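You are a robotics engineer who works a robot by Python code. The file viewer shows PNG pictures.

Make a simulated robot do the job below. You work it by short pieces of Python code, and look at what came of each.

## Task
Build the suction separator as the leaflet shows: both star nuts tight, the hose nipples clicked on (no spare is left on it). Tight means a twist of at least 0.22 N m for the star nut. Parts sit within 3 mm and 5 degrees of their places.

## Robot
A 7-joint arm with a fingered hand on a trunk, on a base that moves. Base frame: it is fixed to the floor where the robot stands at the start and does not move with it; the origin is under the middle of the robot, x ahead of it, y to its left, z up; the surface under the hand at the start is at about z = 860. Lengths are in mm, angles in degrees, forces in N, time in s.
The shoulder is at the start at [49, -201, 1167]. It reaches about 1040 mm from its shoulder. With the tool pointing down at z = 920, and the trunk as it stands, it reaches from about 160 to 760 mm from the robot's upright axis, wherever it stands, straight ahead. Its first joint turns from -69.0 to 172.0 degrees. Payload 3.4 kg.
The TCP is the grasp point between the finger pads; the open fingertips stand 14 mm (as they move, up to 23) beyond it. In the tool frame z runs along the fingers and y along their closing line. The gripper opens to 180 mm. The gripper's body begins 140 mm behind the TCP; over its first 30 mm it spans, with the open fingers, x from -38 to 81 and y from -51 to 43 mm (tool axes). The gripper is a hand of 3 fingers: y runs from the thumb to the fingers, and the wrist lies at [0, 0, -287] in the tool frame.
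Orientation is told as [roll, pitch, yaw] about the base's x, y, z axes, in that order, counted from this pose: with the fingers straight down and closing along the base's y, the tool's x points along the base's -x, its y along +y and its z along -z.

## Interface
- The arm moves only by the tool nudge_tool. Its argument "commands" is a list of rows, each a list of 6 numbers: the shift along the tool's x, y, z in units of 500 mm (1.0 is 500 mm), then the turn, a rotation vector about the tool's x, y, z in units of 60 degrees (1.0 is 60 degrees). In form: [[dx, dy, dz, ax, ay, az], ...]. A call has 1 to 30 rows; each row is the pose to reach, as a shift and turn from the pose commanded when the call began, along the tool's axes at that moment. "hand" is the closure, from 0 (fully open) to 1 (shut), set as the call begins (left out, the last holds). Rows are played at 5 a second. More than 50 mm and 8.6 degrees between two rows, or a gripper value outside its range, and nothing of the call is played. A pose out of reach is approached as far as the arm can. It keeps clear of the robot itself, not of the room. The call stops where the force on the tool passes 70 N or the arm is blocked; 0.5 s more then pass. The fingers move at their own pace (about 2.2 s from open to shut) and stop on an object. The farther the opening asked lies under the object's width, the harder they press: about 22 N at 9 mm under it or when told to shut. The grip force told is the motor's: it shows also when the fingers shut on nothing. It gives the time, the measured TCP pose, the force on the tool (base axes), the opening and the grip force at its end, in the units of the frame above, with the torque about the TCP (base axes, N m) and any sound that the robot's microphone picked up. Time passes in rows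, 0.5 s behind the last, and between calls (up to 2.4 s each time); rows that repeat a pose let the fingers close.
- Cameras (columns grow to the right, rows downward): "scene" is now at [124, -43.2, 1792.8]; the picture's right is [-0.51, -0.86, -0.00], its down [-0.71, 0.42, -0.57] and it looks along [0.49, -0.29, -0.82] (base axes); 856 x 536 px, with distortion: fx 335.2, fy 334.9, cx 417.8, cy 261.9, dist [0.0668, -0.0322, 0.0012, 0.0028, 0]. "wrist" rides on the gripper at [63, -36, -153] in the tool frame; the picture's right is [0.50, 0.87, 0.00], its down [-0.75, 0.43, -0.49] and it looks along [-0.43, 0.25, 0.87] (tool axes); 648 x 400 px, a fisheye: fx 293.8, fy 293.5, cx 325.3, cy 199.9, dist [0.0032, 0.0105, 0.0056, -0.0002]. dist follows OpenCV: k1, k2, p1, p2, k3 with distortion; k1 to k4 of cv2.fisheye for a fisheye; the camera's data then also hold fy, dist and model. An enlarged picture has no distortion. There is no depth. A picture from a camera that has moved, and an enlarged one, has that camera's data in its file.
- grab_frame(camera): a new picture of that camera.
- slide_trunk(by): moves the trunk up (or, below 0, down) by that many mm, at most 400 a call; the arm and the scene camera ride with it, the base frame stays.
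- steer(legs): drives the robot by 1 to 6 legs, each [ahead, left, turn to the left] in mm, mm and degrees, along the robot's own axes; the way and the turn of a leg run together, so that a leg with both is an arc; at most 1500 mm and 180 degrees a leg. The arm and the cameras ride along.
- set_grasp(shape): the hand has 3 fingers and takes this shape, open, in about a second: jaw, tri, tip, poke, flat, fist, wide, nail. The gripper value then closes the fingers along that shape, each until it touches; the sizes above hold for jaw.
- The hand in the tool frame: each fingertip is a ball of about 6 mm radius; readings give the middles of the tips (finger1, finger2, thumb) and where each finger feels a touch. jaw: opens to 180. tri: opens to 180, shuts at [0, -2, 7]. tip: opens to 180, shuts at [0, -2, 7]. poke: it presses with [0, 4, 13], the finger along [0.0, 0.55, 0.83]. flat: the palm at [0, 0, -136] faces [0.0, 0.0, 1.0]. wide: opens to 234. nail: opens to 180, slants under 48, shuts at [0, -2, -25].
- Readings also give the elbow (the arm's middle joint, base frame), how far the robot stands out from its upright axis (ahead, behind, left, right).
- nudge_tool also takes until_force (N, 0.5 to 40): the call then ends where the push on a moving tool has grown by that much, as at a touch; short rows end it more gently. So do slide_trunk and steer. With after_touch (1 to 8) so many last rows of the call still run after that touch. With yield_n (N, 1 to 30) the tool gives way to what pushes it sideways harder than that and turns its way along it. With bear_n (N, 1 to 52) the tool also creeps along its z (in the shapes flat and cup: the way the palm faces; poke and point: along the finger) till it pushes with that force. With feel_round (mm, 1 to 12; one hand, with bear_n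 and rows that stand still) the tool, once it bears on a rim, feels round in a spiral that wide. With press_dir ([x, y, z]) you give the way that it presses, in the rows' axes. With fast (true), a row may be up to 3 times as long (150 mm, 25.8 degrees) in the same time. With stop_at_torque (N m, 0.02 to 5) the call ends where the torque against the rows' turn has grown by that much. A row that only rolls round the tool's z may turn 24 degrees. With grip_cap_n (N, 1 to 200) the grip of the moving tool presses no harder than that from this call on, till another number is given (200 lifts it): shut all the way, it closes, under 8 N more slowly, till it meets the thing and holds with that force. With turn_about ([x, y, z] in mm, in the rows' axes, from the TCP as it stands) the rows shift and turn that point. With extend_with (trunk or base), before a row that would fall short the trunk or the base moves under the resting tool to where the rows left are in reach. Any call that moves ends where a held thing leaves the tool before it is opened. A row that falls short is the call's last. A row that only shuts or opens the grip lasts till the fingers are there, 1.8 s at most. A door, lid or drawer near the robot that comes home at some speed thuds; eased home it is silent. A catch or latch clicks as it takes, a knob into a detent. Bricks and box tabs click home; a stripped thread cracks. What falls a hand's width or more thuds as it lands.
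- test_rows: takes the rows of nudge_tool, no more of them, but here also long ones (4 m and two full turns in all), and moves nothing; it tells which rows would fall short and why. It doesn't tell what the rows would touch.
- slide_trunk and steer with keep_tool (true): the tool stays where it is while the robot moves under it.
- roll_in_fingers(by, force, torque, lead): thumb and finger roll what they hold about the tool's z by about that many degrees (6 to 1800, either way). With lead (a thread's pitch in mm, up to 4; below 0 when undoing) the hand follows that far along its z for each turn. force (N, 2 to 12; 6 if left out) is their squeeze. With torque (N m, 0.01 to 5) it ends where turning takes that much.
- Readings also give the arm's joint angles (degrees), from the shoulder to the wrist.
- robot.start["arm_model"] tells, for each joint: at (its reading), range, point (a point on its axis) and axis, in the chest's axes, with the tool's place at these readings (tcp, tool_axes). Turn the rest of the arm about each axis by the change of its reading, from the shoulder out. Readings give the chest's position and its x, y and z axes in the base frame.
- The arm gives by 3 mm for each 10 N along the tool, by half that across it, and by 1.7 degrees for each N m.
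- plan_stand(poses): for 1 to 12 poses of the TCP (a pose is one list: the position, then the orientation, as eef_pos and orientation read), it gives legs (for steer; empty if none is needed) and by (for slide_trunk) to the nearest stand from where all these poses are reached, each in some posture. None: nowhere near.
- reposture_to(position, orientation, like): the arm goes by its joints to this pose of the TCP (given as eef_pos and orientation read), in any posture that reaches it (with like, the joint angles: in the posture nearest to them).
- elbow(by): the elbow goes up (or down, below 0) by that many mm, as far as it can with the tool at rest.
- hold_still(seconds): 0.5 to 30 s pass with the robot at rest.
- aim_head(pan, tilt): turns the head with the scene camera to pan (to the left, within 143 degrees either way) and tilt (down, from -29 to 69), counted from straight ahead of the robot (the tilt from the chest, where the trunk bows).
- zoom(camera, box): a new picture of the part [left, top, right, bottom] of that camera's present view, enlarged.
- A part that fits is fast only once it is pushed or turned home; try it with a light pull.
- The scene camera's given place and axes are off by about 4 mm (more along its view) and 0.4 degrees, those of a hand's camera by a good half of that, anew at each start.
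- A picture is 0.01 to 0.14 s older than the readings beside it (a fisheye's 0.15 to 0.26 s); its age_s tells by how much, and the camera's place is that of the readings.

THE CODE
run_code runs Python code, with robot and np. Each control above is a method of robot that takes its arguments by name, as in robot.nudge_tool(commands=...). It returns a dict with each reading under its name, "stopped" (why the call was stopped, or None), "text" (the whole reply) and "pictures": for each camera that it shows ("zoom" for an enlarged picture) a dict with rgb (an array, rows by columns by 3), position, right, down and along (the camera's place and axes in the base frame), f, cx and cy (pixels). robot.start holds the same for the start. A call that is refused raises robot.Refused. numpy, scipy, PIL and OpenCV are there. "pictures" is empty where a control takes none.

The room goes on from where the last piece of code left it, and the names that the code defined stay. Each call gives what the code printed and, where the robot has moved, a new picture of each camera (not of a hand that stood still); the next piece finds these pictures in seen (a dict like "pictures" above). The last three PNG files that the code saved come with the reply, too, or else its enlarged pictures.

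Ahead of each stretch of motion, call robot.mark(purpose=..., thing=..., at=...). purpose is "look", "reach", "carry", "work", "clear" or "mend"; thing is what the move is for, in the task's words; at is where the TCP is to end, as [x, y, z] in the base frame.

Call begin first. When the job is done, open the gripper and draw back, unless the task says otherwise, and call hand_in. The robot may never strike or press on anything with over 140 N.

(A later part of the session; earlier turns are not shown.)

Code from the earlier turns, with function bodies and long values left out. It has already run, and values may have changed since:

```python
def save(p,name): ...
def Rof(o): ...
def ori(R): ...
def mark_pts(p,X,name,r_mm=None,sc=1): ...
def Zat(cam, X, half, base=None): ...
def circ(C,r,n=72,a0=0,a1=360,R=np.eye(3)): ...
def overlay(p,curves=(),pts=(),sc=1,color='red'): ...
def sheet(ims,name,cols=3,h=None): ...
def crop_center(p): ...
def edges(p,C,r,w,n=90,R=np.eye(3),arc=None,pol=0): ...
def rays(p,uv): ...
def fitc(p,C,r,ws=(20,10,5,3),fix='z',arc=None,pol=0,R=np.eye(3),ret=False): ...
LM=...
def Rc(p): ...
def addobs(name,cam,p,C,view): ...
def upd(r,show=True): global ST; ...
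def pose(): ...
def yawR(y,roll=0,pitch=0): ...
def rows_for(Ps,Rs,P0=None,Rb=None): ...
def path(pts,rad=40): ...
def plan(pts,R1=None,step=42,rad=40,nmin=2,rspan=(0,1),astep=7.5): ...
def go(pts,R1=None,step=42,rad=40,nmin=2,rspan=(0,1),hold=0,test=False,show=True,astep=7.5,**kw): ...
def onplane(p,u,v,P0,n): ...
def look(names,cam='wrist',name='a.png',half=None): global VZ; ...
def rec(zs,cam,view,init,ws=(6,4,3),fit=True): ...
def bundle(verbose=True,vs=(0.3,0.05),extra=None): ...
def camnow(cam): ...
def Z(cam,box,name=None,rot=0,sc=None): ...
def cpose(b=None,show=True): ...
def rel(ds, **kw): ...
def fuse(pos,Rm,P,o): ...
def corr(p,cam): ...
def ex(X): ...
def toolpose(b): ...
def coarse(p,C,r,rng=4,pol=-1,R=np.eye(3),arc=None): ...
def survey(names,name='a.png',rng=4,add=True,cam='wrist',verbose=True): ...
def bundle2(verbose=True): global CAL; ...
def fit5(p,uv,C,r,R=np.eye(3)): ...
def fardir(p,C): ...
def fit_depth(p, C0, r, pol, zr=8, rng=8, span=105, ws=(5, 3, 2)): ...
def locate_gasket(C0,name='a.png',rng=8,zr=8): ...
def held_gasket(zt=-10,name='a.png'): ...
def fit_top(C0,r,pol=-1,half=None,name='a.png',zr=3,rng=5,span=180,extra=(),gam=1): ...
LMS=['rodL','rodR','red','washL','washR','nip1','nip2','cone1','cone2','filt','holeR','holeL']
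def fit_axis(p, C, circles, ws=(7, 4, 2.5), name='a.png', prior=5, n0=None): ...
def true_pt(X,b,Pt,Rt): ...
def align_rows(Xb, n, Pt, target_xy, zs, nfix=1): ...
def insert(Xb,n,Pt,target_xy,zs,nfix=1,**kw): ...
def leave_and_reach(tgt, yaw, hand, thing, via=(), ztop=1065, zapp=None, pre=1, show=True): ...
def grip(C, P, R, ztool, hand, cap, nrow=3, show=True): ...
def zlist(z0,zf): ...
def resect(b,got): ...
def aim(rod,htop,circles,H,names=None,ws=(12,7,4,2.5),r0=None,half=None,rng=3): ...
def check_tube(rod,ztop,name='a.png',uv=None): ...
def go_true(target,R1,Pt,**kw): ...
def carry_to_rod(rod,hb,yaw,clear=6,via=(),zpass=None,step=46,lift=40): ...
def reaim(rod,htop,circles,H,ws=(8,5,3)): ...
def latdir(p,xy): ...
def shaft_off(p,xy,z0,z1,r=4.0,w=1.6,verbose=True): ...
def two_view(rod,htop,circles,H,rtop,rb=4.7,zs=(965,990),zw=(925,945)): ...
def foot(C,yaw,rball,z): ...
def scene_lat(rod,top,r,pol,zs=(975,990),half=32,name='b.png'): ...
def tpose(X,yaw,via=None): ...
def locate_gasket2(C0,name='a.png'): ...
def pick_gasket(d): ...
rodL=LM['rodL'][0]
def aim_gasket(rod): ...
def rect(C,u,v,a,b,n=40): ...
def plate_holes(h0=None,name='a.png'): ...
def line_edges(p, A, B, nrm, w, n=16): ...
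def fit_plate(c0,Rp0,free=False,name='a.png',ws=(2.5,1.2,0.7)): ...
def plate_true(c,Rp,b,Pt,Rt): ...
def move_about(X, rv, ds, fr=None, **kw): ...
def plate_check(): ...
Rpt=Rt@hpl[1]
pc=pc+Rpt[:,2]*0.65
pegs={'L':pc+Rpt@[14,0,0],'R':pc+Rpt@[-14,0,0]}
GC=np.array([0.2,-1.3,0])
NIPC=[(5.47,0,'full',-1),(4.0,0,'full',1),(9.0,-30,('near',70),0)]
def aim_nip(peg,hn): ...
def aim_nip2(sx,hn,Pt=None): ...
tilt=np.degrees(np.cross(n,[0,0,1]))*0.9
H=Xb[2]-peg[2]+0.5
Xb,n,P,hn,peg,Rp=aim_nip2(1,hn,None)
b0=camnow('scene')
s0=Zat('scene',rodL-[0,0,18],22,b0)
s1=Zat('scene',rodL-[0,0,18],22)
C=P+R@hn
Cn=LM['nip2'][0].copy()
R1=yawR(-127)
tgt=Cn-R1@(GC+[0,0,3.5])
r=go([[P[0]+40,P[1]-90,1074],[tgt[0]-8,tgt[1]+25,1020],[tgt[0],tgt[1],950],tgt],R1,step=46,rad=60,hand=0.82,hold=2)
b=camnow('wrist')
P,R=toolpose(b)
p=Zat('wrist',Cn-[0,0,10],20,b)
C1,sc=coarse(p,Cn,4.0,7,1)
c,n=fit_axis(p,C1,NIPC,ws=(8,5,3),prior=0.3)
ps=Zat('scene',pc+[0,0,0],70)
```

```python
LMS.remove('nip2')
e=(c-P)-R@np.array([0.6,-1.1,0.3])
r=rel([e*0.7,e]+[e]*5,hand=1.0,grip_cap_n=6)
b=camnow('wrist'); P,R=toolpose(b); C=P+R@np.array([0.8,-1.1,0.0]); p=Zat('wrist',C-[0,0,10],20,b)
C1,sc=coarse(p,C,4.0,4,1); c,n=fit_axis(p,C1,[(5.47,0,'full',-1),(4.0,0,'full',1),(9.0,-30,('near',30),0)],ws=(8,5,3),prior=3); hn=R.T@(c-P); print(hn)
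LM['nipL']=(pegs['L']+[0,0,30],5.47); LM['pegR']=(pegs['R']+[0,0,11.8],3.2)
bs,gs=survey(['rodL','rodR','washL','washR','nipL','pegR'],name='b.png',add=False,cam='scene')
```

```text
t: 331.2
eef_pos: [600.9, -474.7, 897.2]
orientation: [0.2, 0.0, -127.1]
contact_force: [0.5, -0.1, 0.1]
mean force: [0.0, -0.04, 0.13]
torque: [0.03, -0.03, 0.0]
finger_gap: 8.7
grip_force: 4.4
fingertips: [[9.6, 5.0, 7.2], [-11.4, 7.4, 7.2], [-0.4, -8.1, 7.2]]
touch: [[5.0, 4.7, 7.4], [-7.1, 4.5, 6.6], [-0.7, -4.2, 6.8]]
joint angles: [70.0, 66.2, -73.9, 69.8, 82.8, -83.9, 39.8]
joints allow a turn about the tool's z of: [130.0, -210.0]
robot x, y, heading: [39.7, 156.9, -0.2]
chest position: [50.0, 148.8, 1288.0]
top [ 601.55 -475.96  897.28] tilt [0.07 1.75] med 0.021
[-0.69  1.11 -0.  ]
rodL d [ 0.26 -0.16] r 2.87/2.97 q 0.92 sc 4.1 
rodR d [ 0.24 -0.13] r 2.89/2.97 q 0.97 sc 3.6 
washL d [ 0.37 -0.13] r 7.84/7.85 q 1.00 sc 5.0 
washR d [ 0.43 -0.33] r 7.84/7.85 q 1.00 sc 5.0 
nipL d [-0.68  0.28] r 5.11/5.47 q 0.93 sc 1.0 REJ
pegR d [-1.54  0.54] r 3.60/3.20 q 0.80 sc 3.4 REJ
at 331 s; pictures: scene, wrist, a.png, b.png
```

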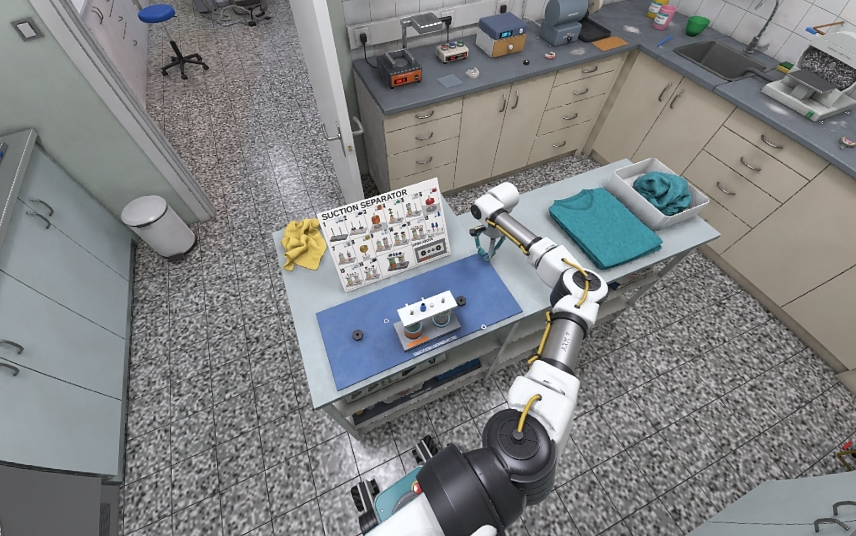

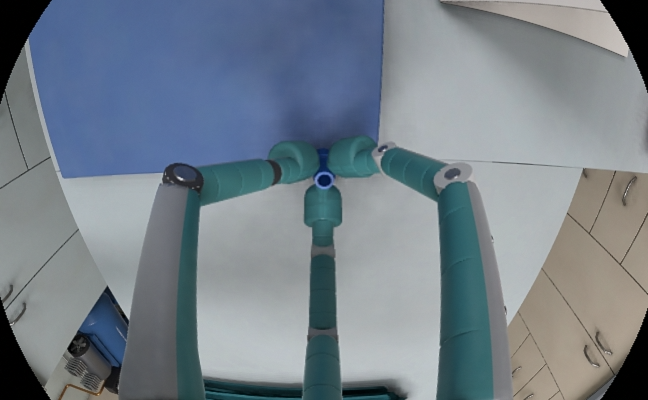

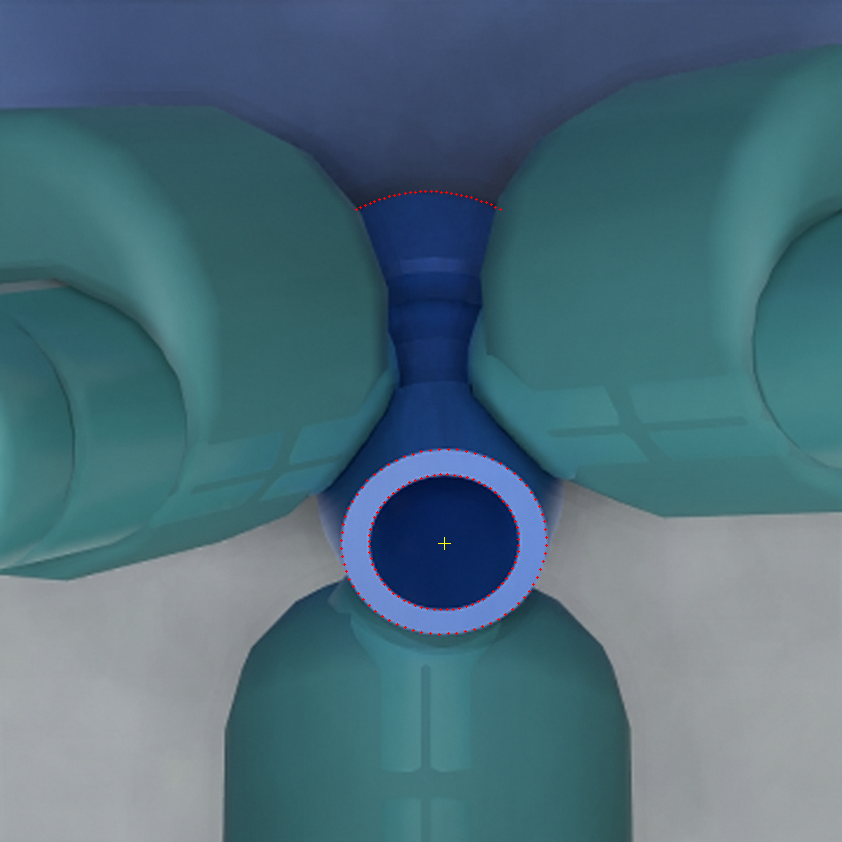

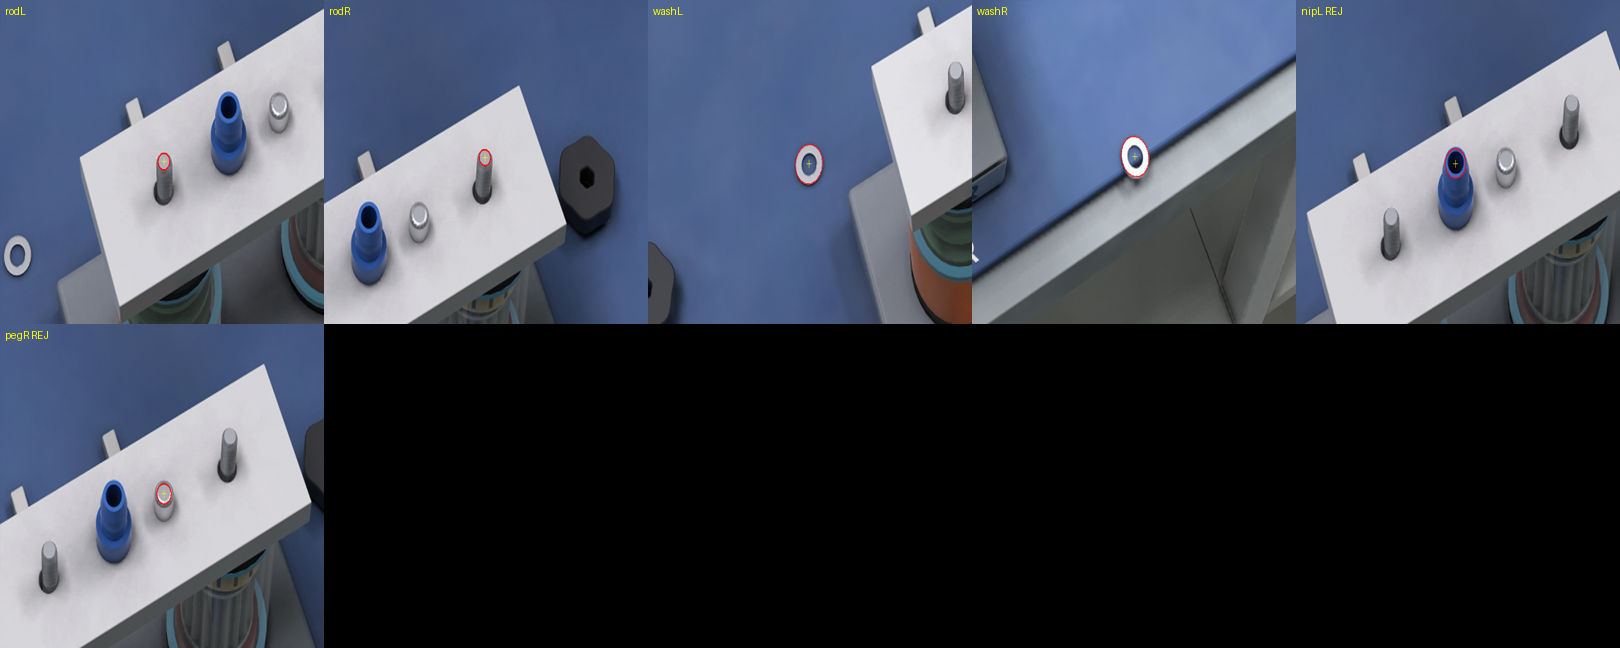

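```python
pegs['R']=pegs['R']+[-1.0,0.2,0]; pegs['L']=pegs['L']+[-1.0,0.2,0]
R1=yawR(-127); tgt=pegs['R']+[0,0,11.8+4+30]-R1@hn
robot.mark(purpose='carry',thing='hose nipple',at=[tgt[0],tgt[1],1048])
P,R=pose()
r=go([[P[0],P[1],P[2]+45],[540,-320,1088],[tgt[0],tgt[1],1090],tgt],R1,step=42,rad=30,hold=2,grip_cap_n=7)
def aim_nip3(hn):
    b,got=survey(LMS,name=None,add=False,verbose=False); print(list(got)); Pt,Rt=resect(b,got); P,R=toolpose(b)
    C0=pegs['L']+[0,0,30]+(P-Pt); p=Zat('wrist',C0-[0,0,10],18,b)
    C1,sc=coarse(p,C0,4.0,4,1); cl,nl=fit_axis(p,C1,NIPC,ws=(8,5,3),prior=0.3,name='b.png'); print('left nipple true',true_pt(cl,b,Pt,Rt)-pegs['L'])
    peg=cl-[0,0,30]-28*Rpt[:,0]
    C=P+R@hn; p=Zat('wrist',C-[0,0,14],22,b)
    C1,sc=coarse(p,C,4.0,4,1); c,n=fit_axis(p,C1,[(5.47,0,'full',-1),(4.0,0,'full',1),(9.0,-30,('near',25),0)],ws=(8,5,3),prior=3,name=None); hn=R.T@(c-P)
    Xb=c-30*n; print('in tool',hn,'bottom-peg',Xb-peg,'top-peg',c-peg,'n',n)
    overlay(p,[circ(peg,4.9),circ(peg+[0,0,10.3],4.9),circ(Xb,9),circ(c-18.3*n,8.5),circ(c,5.47)],[c],sc=1.3).save('a.png')
    return Xb,n,P,hn,peg
Xb,n,P,hn,peg=aim_nip3(hn)
```

```text
t: 335.1
eef_pos: [470.4, -153.1, 1066.4]
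orientation: [-0.3, 0.3, -126.6]
contact_force: [-0.3, 0.8, 1.0]
mean force: [0.02, 0.02, -0.06]
torque: [0.01, 0.01, 0.03]
finger_gap: 7.9
grip_force: 7.4
fingertips: [[8.5, 6.9, 6.8], [-11.1, 6.7, 6.9], [-0.4, -8.1, 7.2]]
touch: [[4.1, 3.9, 7.2], [-7.5, 3.9, 7.2], [-0.9, -4.0, 6.6]]
joint angles: [83.1, 72.1, -68.5, 132.3, 97.7, -101.8, 97.0]
joints allow a turn about the tool's z of: [70.0, -260.0]
robot x, y, heading: [39.7, 156.9, -0.2]
chest position: [51.0, 150.1, 1287.0]
['rodL', 'washL', 'washR']
true TCP [ 470.93 -155.35 1065.9 ] shift [ 0.38 -2.16 -0.32] +- [0.23 0.21 0.46] rot [ 0.01 -0.2   0.02] cost 1.5 n 3
top [ 476.49 -123.89 1046.98] tilt [-0.36  0.12] med 0.013
left nipple true [ 0.51 -0.12 28.93]
top [ 471.08 -154.62 1066.38] tilt [0.47 1.31] med 0.021
in tool [-0.83  1.28 -0.17] bottom-peg [-2.71 -2.69 19.38] top-peg [-2.03 -2.94 49.38] n [ 0.02 -0.01  1.  ]
at 335 s; pictures: scene, wrist, b.png, a.png
```

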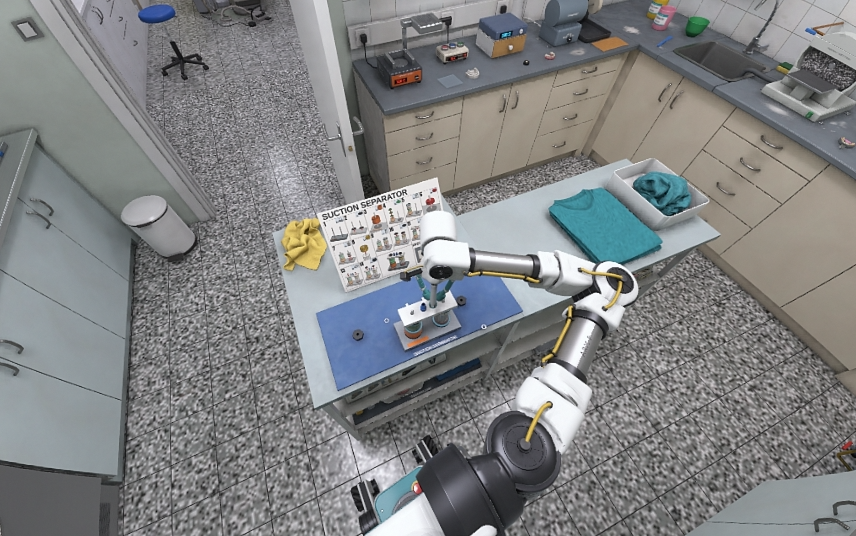

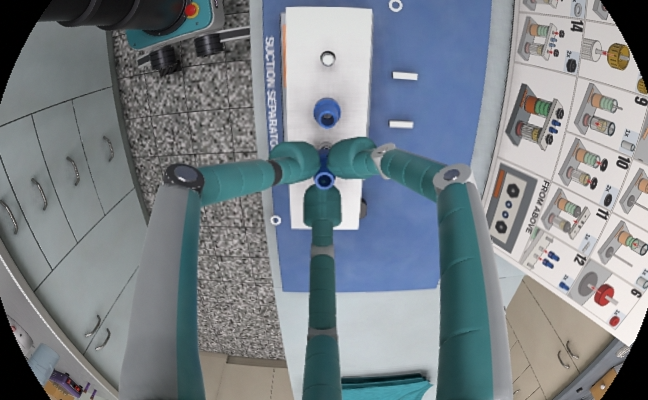

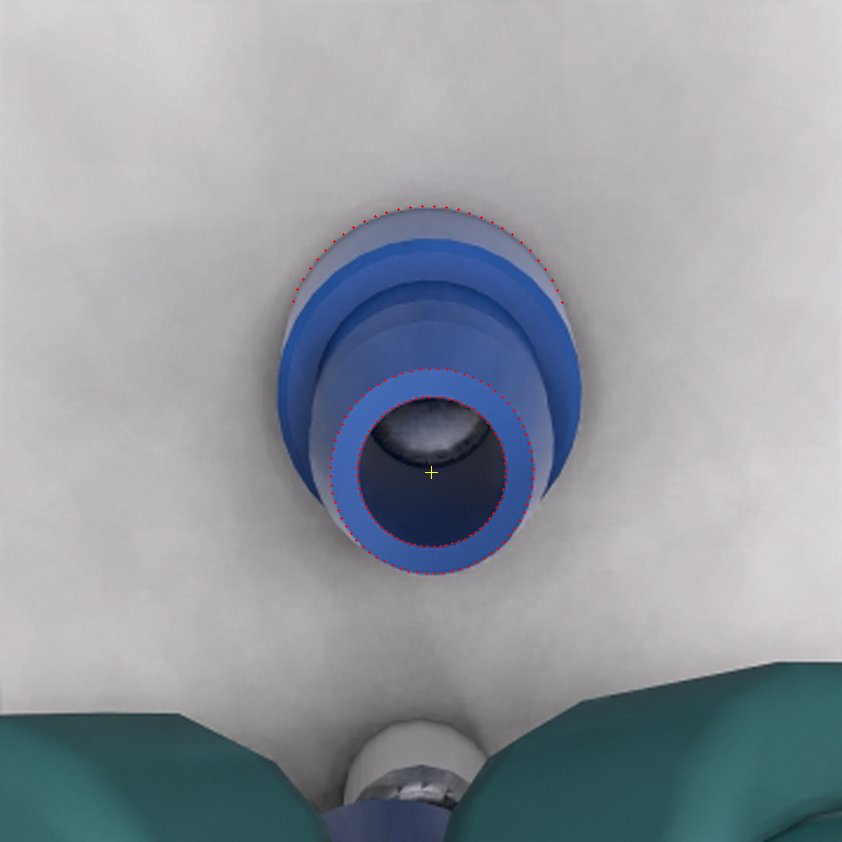

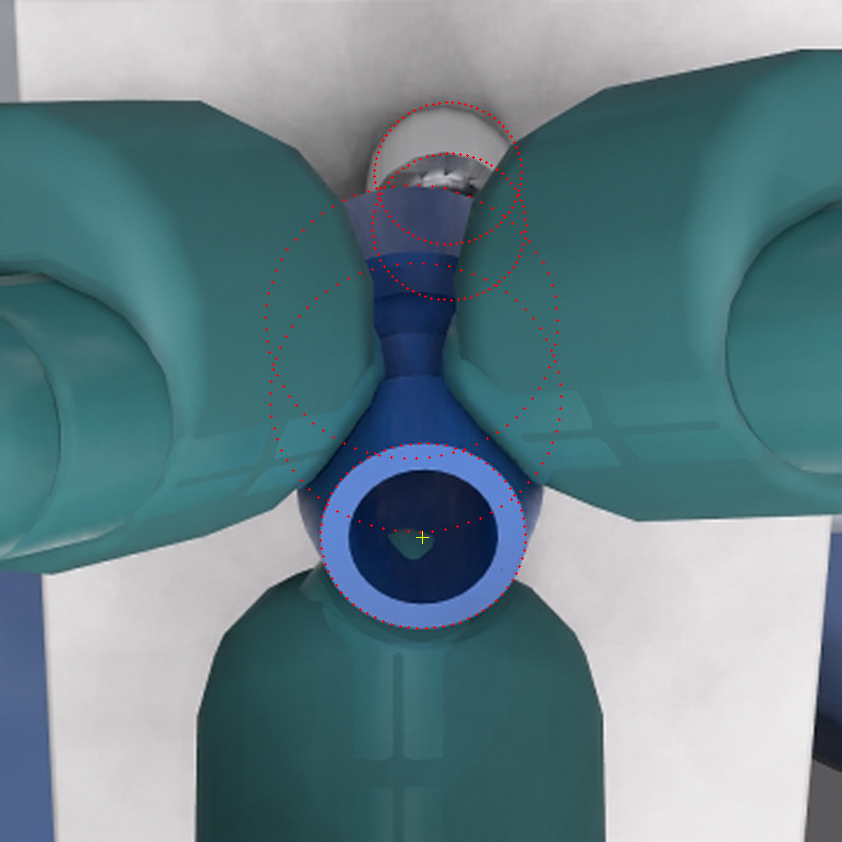

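```python
tilt=np.degrees(np.cross(n,[0,0,1]))*0.8
H=18.5
r=move_about(Xb,tilt,[[2.35,2.6,-z] for z in (0.5,2,4,6,8,10,12,14,16,H,H+1.2)],until_force=6)
print(r['stopped'])
Xb,n,P,hn,peg=aim_nip3(hn)
```

```text
t: 337.6
eef_pos: [472.9, -150.1, 1047.7]
orientation: [1.2, 0.4, -126.7]
contact_force: [0.0, 1.3, 3.4]
torque: [-0.01, -0.02, -0.01]
finger_gap: 8.0
grip_force: 7.4
fingertips: [[7.6, 5.4, 7.3], [-11.1, 6.7, 6.9], [-0.4, -8.1, 7.2]]
touch: [[4.1, 3.7, 6.9], [-6.9, 3.6, 6.5], [-1.3, -4.3, 6.4]]
joint angles: [80.8, 72.1, -69.8, 133.7, 93.7, -99.7, 97.7]
joints allow a turn about the tool's z of: [70.0, -260.0]
robot x, y, heading: [39.8, 156.9, -0.2]
chest position: [50.6, 150.4, 1287.1]
heard: snap
None
['rodL', 'washR']
true TCP [ 473.47 -153.08 1046.46] shift [ 0.36 -2.56 -1.24] +- [0.44 0.35 1.23] rot [ 0.07 -0.1   0.02] cost 1.9 n 2
top [ 476.87 -123.54 1047.28] tilt [-0.59  0.1 ] med 0.019
left nipple true [ 0.8  -0.17 28.31]
top [ 473.69 -151.73 1048.61] tilt [0.05 0.62] med 0.020
in tool [-0.61  1.2  -0.89] bottom-peg [-0.13 -0.37  1.31] top-peg [ 0.19 -0.39 31.31] n [ 0.01 -0.    1.  ]
at 338 s; pictures: scene, wrist, b.png, a.png
```

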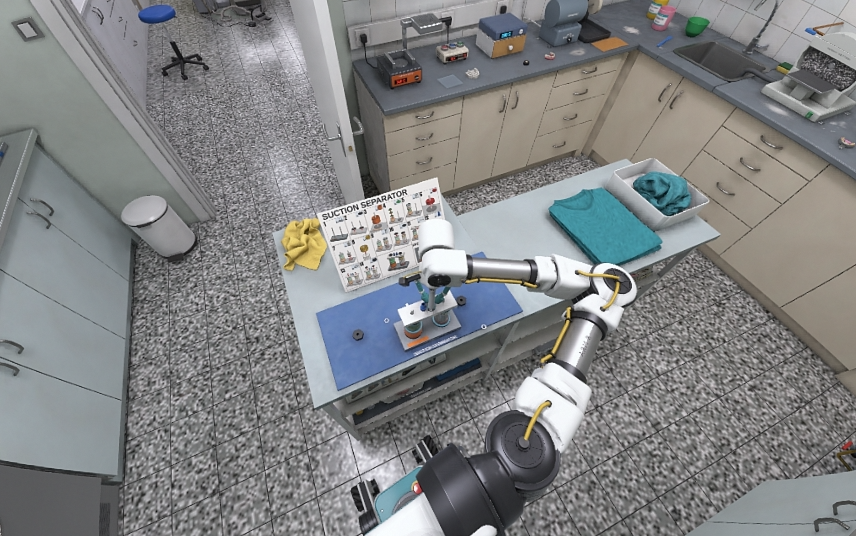

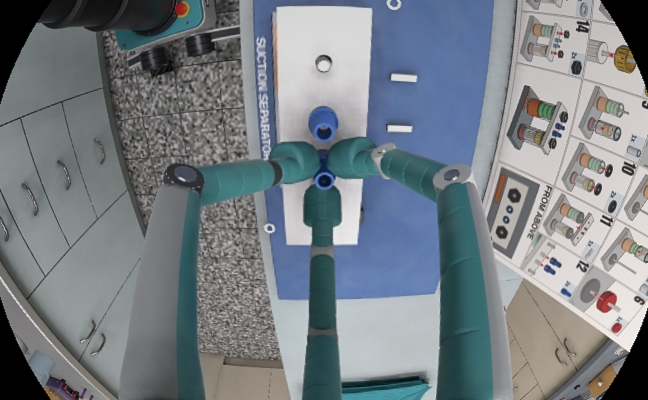

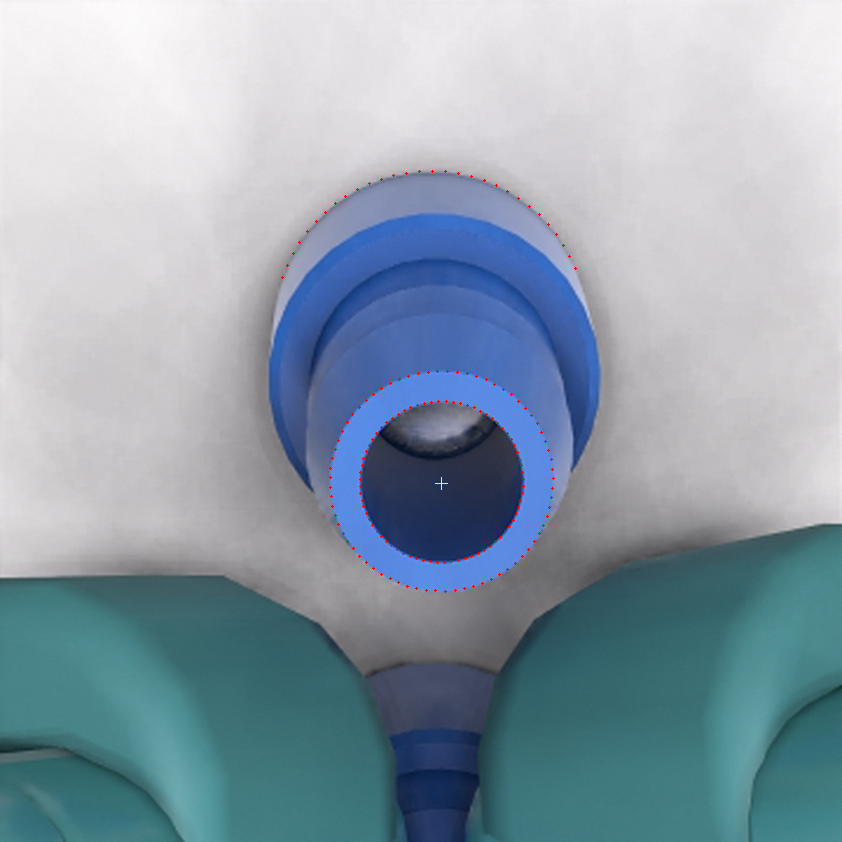

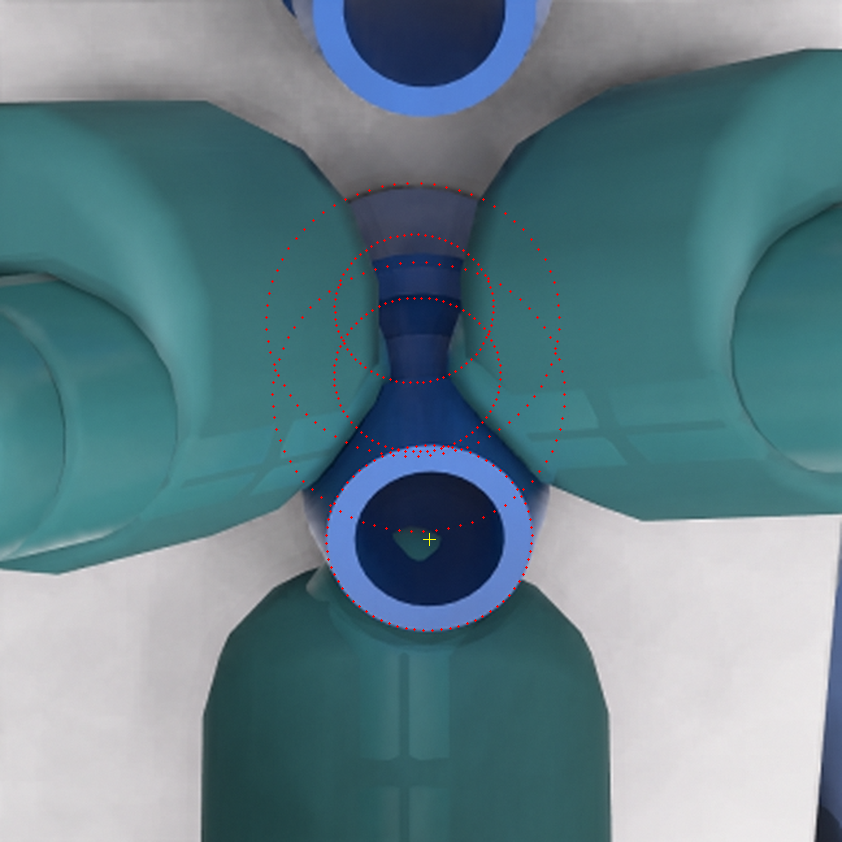

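```python
robot.mark(purpose='work',thing='hose nipple',at=[472.9,-150.1,1049.5])
s0=Zat('scene',pc+[0,0,0],60)
r=rel([[0,0,-1.2],[0,0,-1.2],[0,0,1.5],[0,0,3.6],[0,0,3.6],[0,0,3.6]])
s1=Zat('scene',pc+[0,0,0],60)
Xb,n,P,hn,peg=aim_nip3(hn)
sheet([s0,s1],'c.png',2,h=500)
```

```text
t: 339.0
eef_pos: [473.6, -150.8, 1048.8]
orientation: [0.9, 0.4, -126.7]
contact_force: [-0.8, 0.6, -0.8]
mean force: [-0.16, 0.53, -0.91]
torque: [-0.01, 0.0, -0.02]
finger_gap: 7.8
grip_force: 6.5
fingertips: [[7.6, 5.4, 7.3], [-11.1, 6.7, 6.9], [-0.4, -8.1, 7.2]]
touch: [[3.7, 4.4, 6.6], [-7.2, 4.1, 7.1], [-0.7, -4.1, 7.1]]
joint angles: [80.9, 72.1, -69.5, 133.6, 94.0, -99.9, 97.7]
joints allow a turn about the tool's z of: [70.0, -260.0]
robot x, y, heading: [39.7, 156.9, -0.2]
chest position: [51.1, 150.1, 1287.0]
['rodL', 'washR']
true TCP [ 474.21 -153.29 1047.36] shift [ 0.59 -2.45 -1.43] +- [0.46 0.36 1.26] rot [ 0.06 -0.16  0.09] cost 2.2 n 2
top [ 477.54 -124.07 1048.74] tilt [-0.56  0.65] med 0.019
left nipple true [ 1.67 -0.59 29.58]
top [ 474.06 -151.94 1048.83] tilt [-0.6  0.8] med 0.020
in tool [-0.62  1.01 -0.04] bottom-peg [-0.52 -0.39  0.08] top-peg [-0.1  -0.08 30.08] n [0.01 0.01 1.  ]
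at 339 s; pictures: scene, wrist, b.png, a.png, c.png
```

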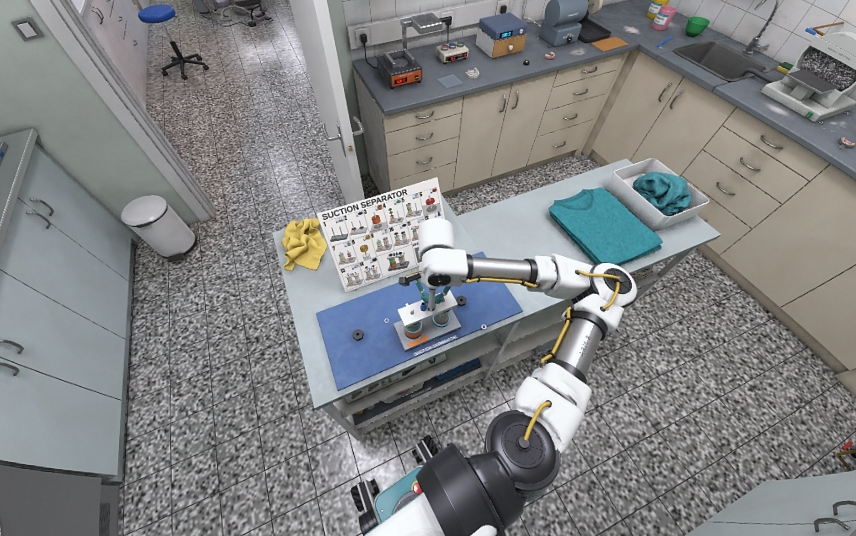

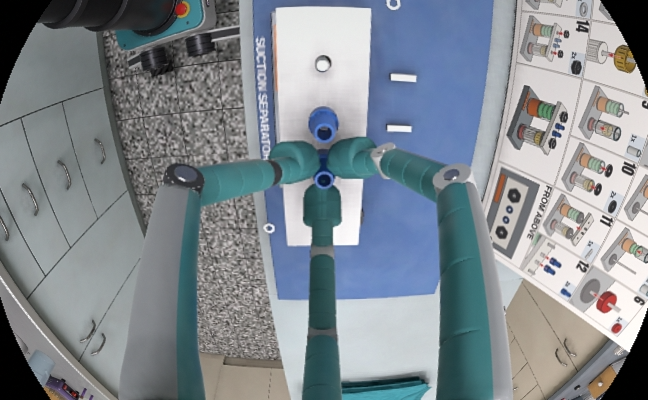

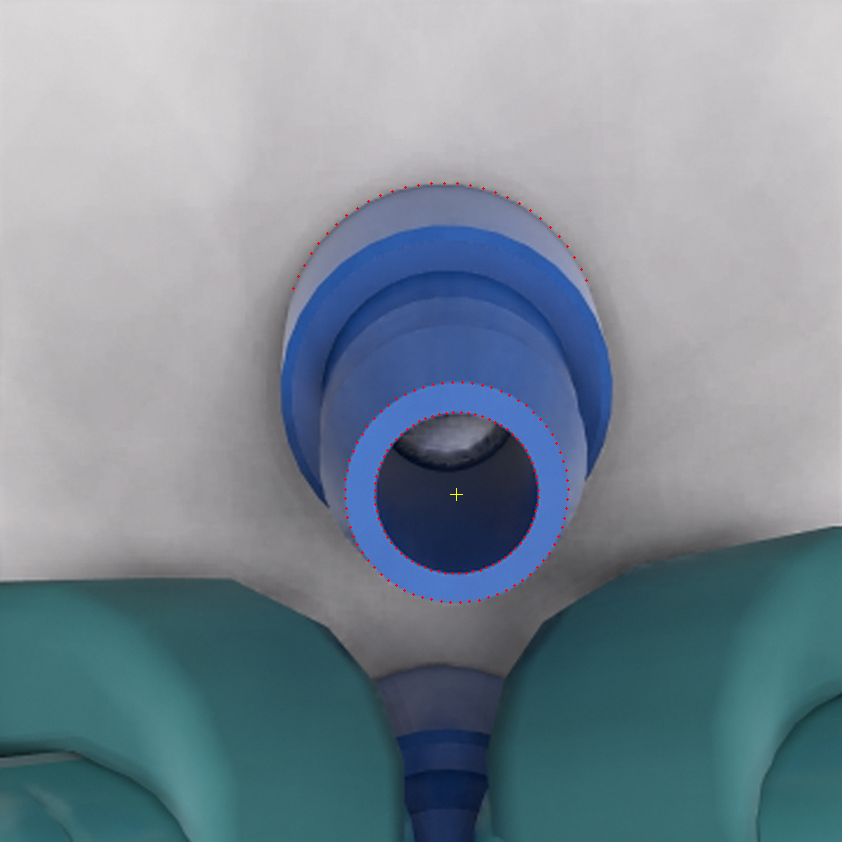

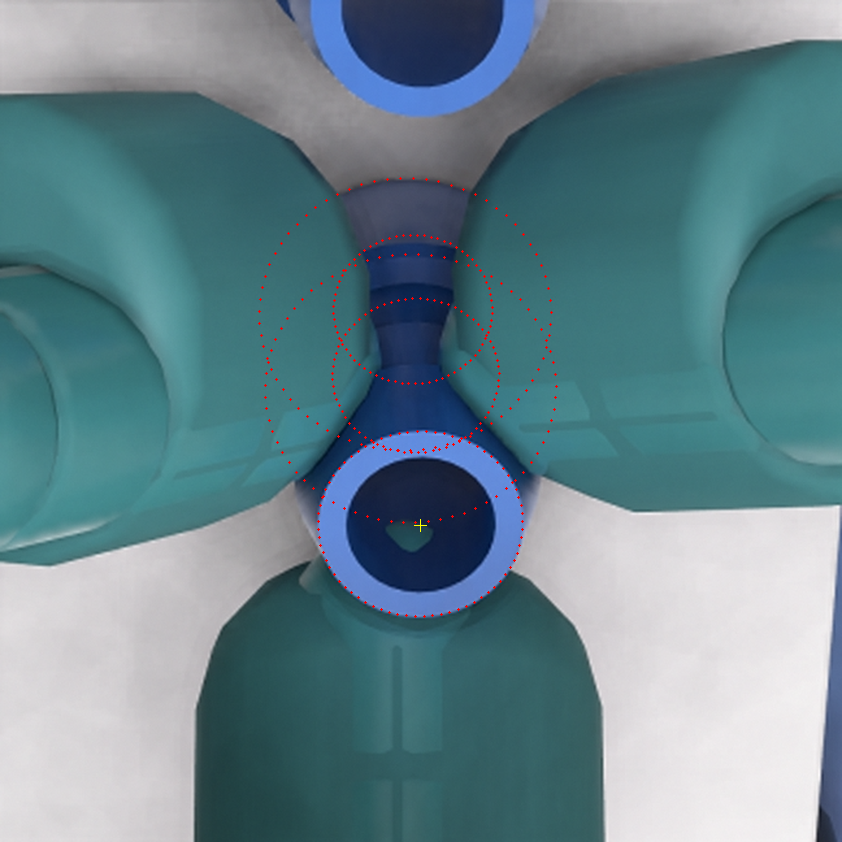

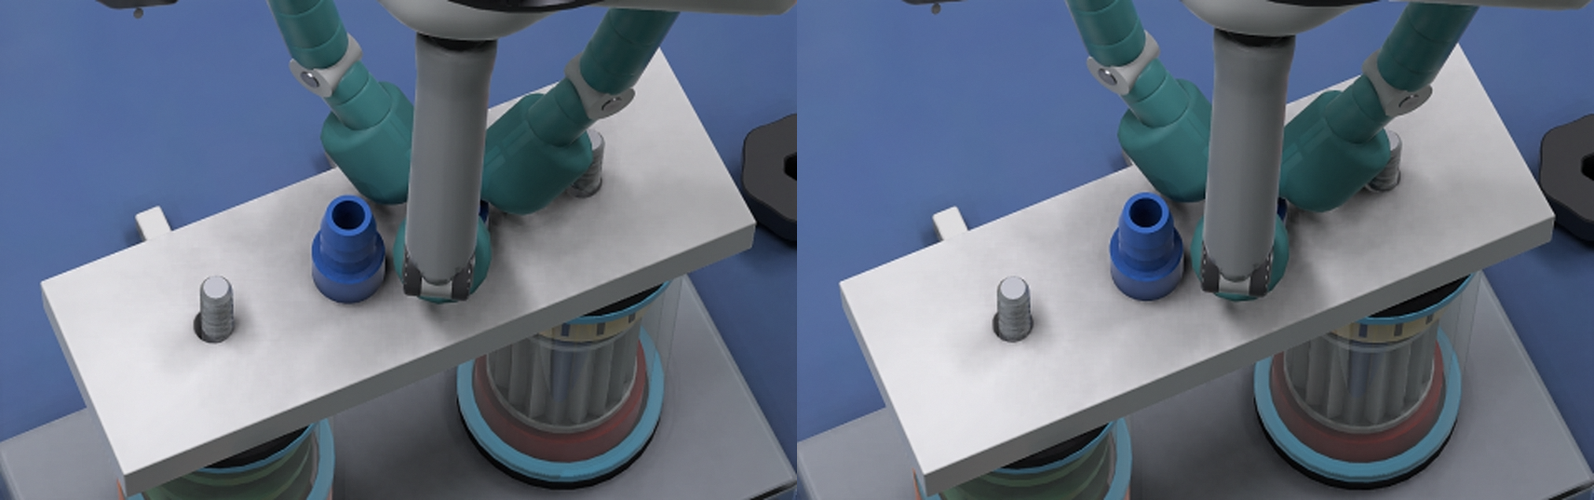

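```python
r=rel([[0,0,-1.6],[0,0,-2.8]],show=False)
Cw=LM['washL'][0].copy(); R1=yawR(-135); GW=np.array([0.5,-1.4,0])
tgt=np.r_[(Cw-R1@GW)[:2],860]
leave_and_reach(tgt-[0,0,10],-135,0.885,'washer',ztop=1076,pre=2)
upd(robot.set_grasp(shape='nail'),False)
P,R=pose()
r=go([[tgt[0]+6,tgt[1]+3,1074],[tgt[0]+4,tgt[1]+2,930],tgt],R1,step=40,rad=45,rspan=(0,0.4),hand=0.855,hold=2)
b=camnow('wrist'); P,R=toolpose(b); p=Zat('wrist',Cw,24,b)
C1,sc=coarse(p,Cw,7.85,6,-1); C2,r2,q=fitc(p,C1,7.85,ws=(6,3,2),pol=-1); C3,r3,q3=fitc(p,C2,4.4,ws=(10,4,2),pol=1); print(C2,r2,q,C3,r3,q3,R.T@(C2-P))
overlay(p,[circ(C2,r2),circ(C3,r3)],[C2],sc=1.3).save('a.png')
save(Z('wrist',[240,110,410,270]),'b.png')
```

```text
t: 345.9
eef_pos: [567.8, -40.0, 861.6]
orientation: [-0.3, -0.1, -135.2]
contact_force: [0.3, -0.3, 0.5]
mean force: [0.36, 0.1, -0.45]
torque: [0.01, -0.01, 0.01]
finger_gap: 26.0
grip_force: 0.0
fingertips: [[17.1, 9.2, -25.9], [-16.1, 10.1, -24.9], [0.3, -19.4, -26.0]]
joint angles: [67.6, 48.3, -82.6, 113.1, 71.8, -86.8, 109.3]
joints allow a turn about the tool's z of: [60.0, -280.0]
robot x, y, heading: [39.7, 156.9, -0.2]
chest position: [50.4, 151.2, 1288.4]
[567.21 -35.49 869.16] 7.829876767506546 0.9666666666666667 [567.21 -35.51 869.16] 4.544435737978775 0.8876404494382022 [ 2.7  -3.83 -7.45]
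at 346 s; pictures: scene, wrist, a.png, b.png
```

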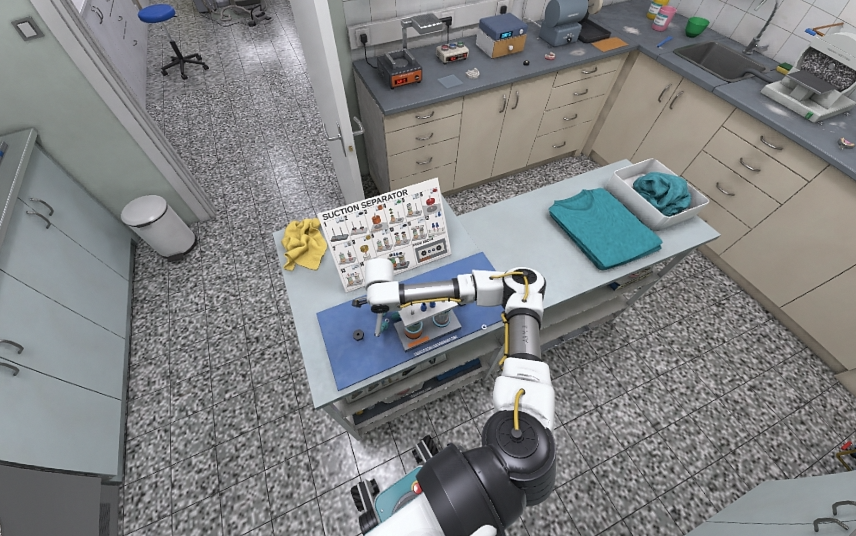

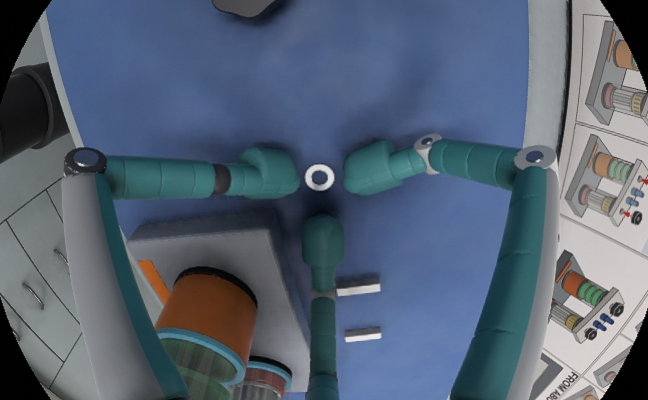

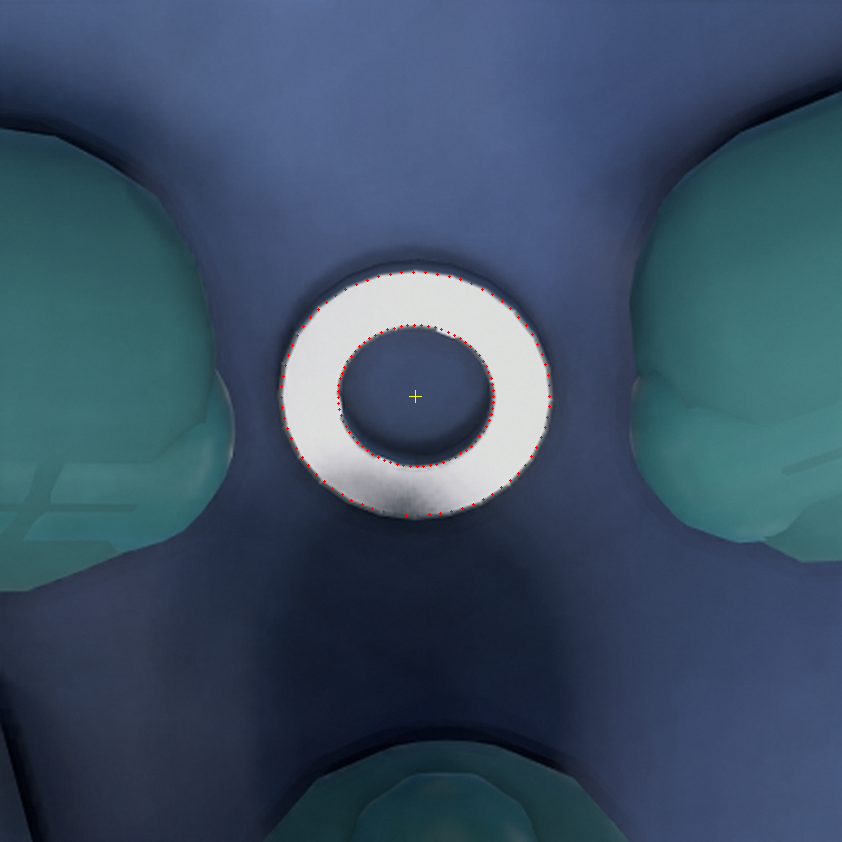

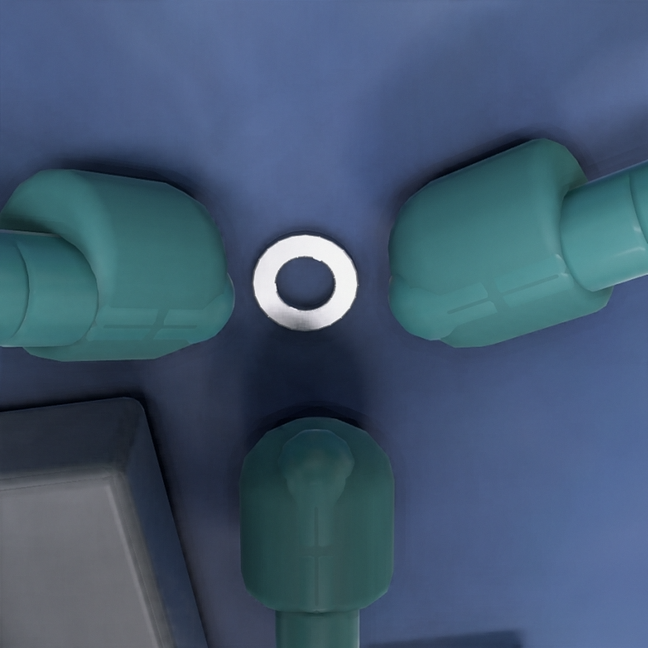

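```python
LMS.remove('washL')
e=(C2-P)-R@GW
r=rel([[e[0]*f,e[1]*f,-z] for f,z in ((0.7,1.5),(1,4),(1,7),(1,9.5),(1,11.5),(1,13),(1,14.5),(1,16))],until_force=3)
print(r['stopped'])
def see_washer(C0,rng=4,name='a.png'):
    b=camnow('wrist'); P,R=toolpose(b); p=Zat('wrist',C0,20,b)
    C1,sc=coarse(p,C0,4.54,rng,1); C3,r3,q3=fitc(p,C1,4.54,ws=(8,4,2),pol=1)
    try: C2,r2,q=fitc(p,C3,7.85,ws=(6,3,2),pol=-1)
    except Exception: C2,r2,q=C3,7.85,0
    print('inner',R.T@(C3-P),'r %.2f q %.2f'%(r3,q3),'outer',R.T@(C2-P),'r %.2f q %.2f'%(r2,q))
    overlay(p,[circ(C2,r2),circ(C3,r3)],[C3],sc=1.3).save(name); return C3,P,R,p
P,R=pose(); C,P,R,p=see_washer(np.r_[(P+R@GW)[:2],869.2])
```

```text
t: 348.0
eef_pos: [568.5, -38.0, 850.9]
orientation: [-0.4, 0.0, -135.2]
contact_force: [0.8, 0.2, 1.7]
torque: [0.02, 0.01, 0.0]
finger_gap: 26.2
grip_force: 0.1
fingertips: [[17.1, 9.2, -25.9], [-16.1, 10.1, -24.9], [0.3, -19.4, -26.0]]
touch: [-, -, [0.3, -19.6, -18.1]]
joint angles: [66.7, 47.7, -82.9, 112.2, 70.8, -86.0, 109.2]
joints allow a turn about the tool's z of: [80.0, -280.0]
robot x, y, heading: [39.7, 156.9, -0.2]
chest position: [50.0, 151.5, 1288.4]
stopped in row 8: the force on the tool changed by as much as was asked; the commanded pose now lies on the row's line, as far along as the tool got
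stopped in row 8: the force on the tool changed by as much as was asked; the commanded pose now lies on the row's line, as far along as the tool got
inner [ -0.42  -1.94 -18.42] r 4.60 q 0.82 outer [ -0.4   -1.96 -18.42] r 7.80 q 0.90
at 348 s; pictures: scene, wrist, a.png
```

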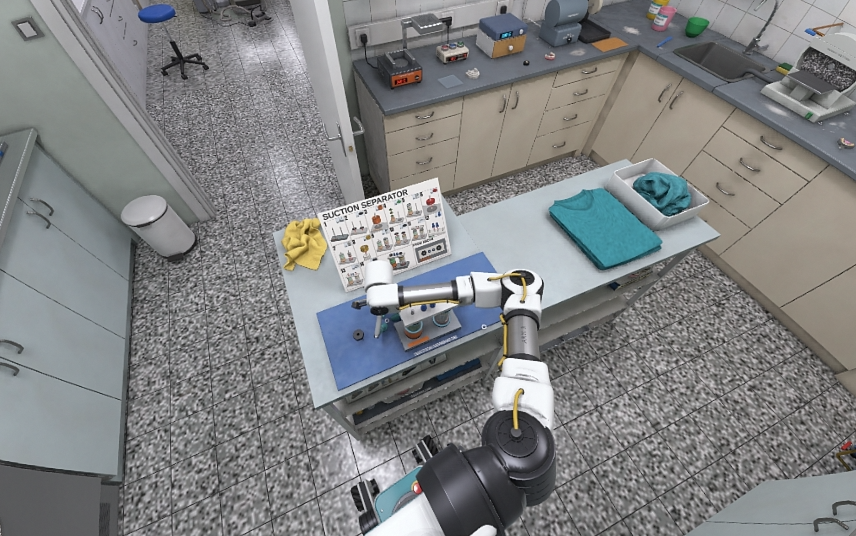

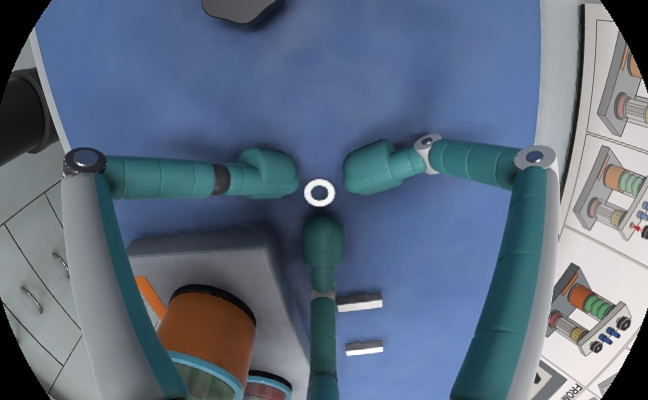

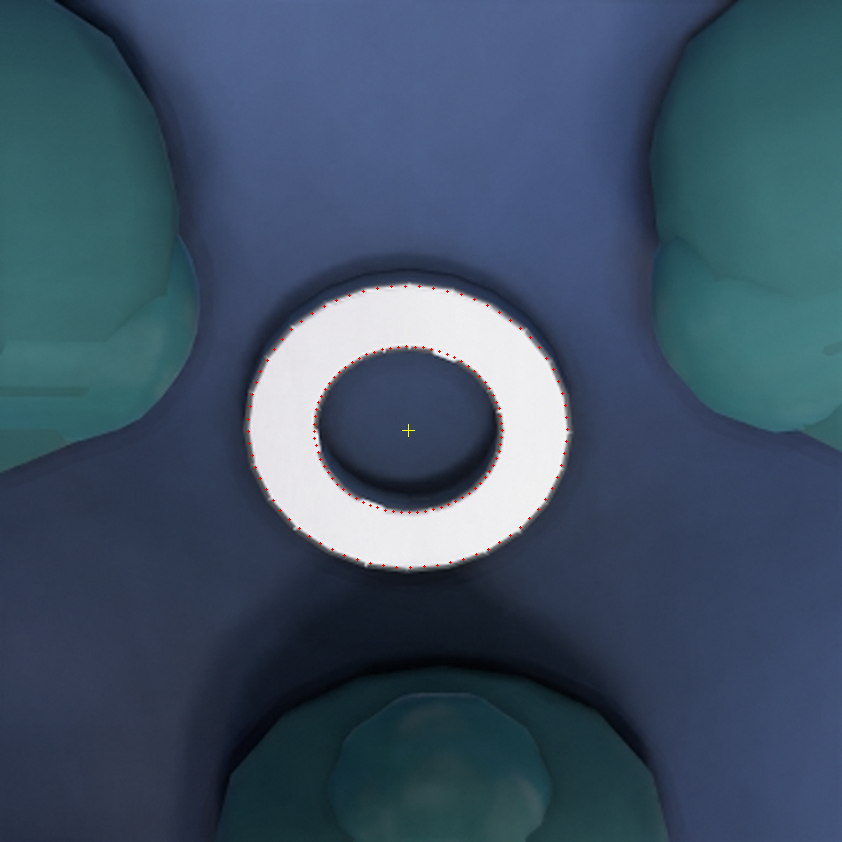

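```python
r=rel([[0,0,-0.7]]*6,hand=1.0,grip_cap_n=5,bear_n=3)
P,R=pose(); C,P,R,p=see_washer(P+R@[0.3,-1.4,-20])
save(Z('wrist',[270,140,380,250]),'b.png')
```

```text
t: 350.0
eef_pos: [566.3, -36.3, 849.2]
orientation: [-0.3, -0.1, -135.2]
contact_force: [-2.2, -1.3, 3.3]
mean force: [-0.24, 0.07, 2.2]
torque: [0.01, -0.02, -0.02]
finger_gap: 9.3
grip_force: 4.6
fingertips: [[10.0, 5.0, -25.5], [-9.9, 5.3, -24.0], [-0.4, -10.2, -25.3]]
touch: [[5.8, 4.3, -19.0], [-6.9, 2.6, -18.4], [-0.6, -9.1, -19.1]]
joint angles: [66.6, 47.7, -83.0, 112.2, 70.7, -86.0, 109.3]
joints allow a turn about the tool's z of: [80.0, -280.0]
robot x, y, heading: [39.7, 156.9, -0.2]
chest position: [49.4, 152.6, 1287.6]
inner [  0.21  -2.5  -19.76] r 4.49 q 0.79 outer [  0.04  -2.66 -19.76] r 7.88 q 0.67
at 350 s; pictures: scene, wrist, a.png, b.png
```

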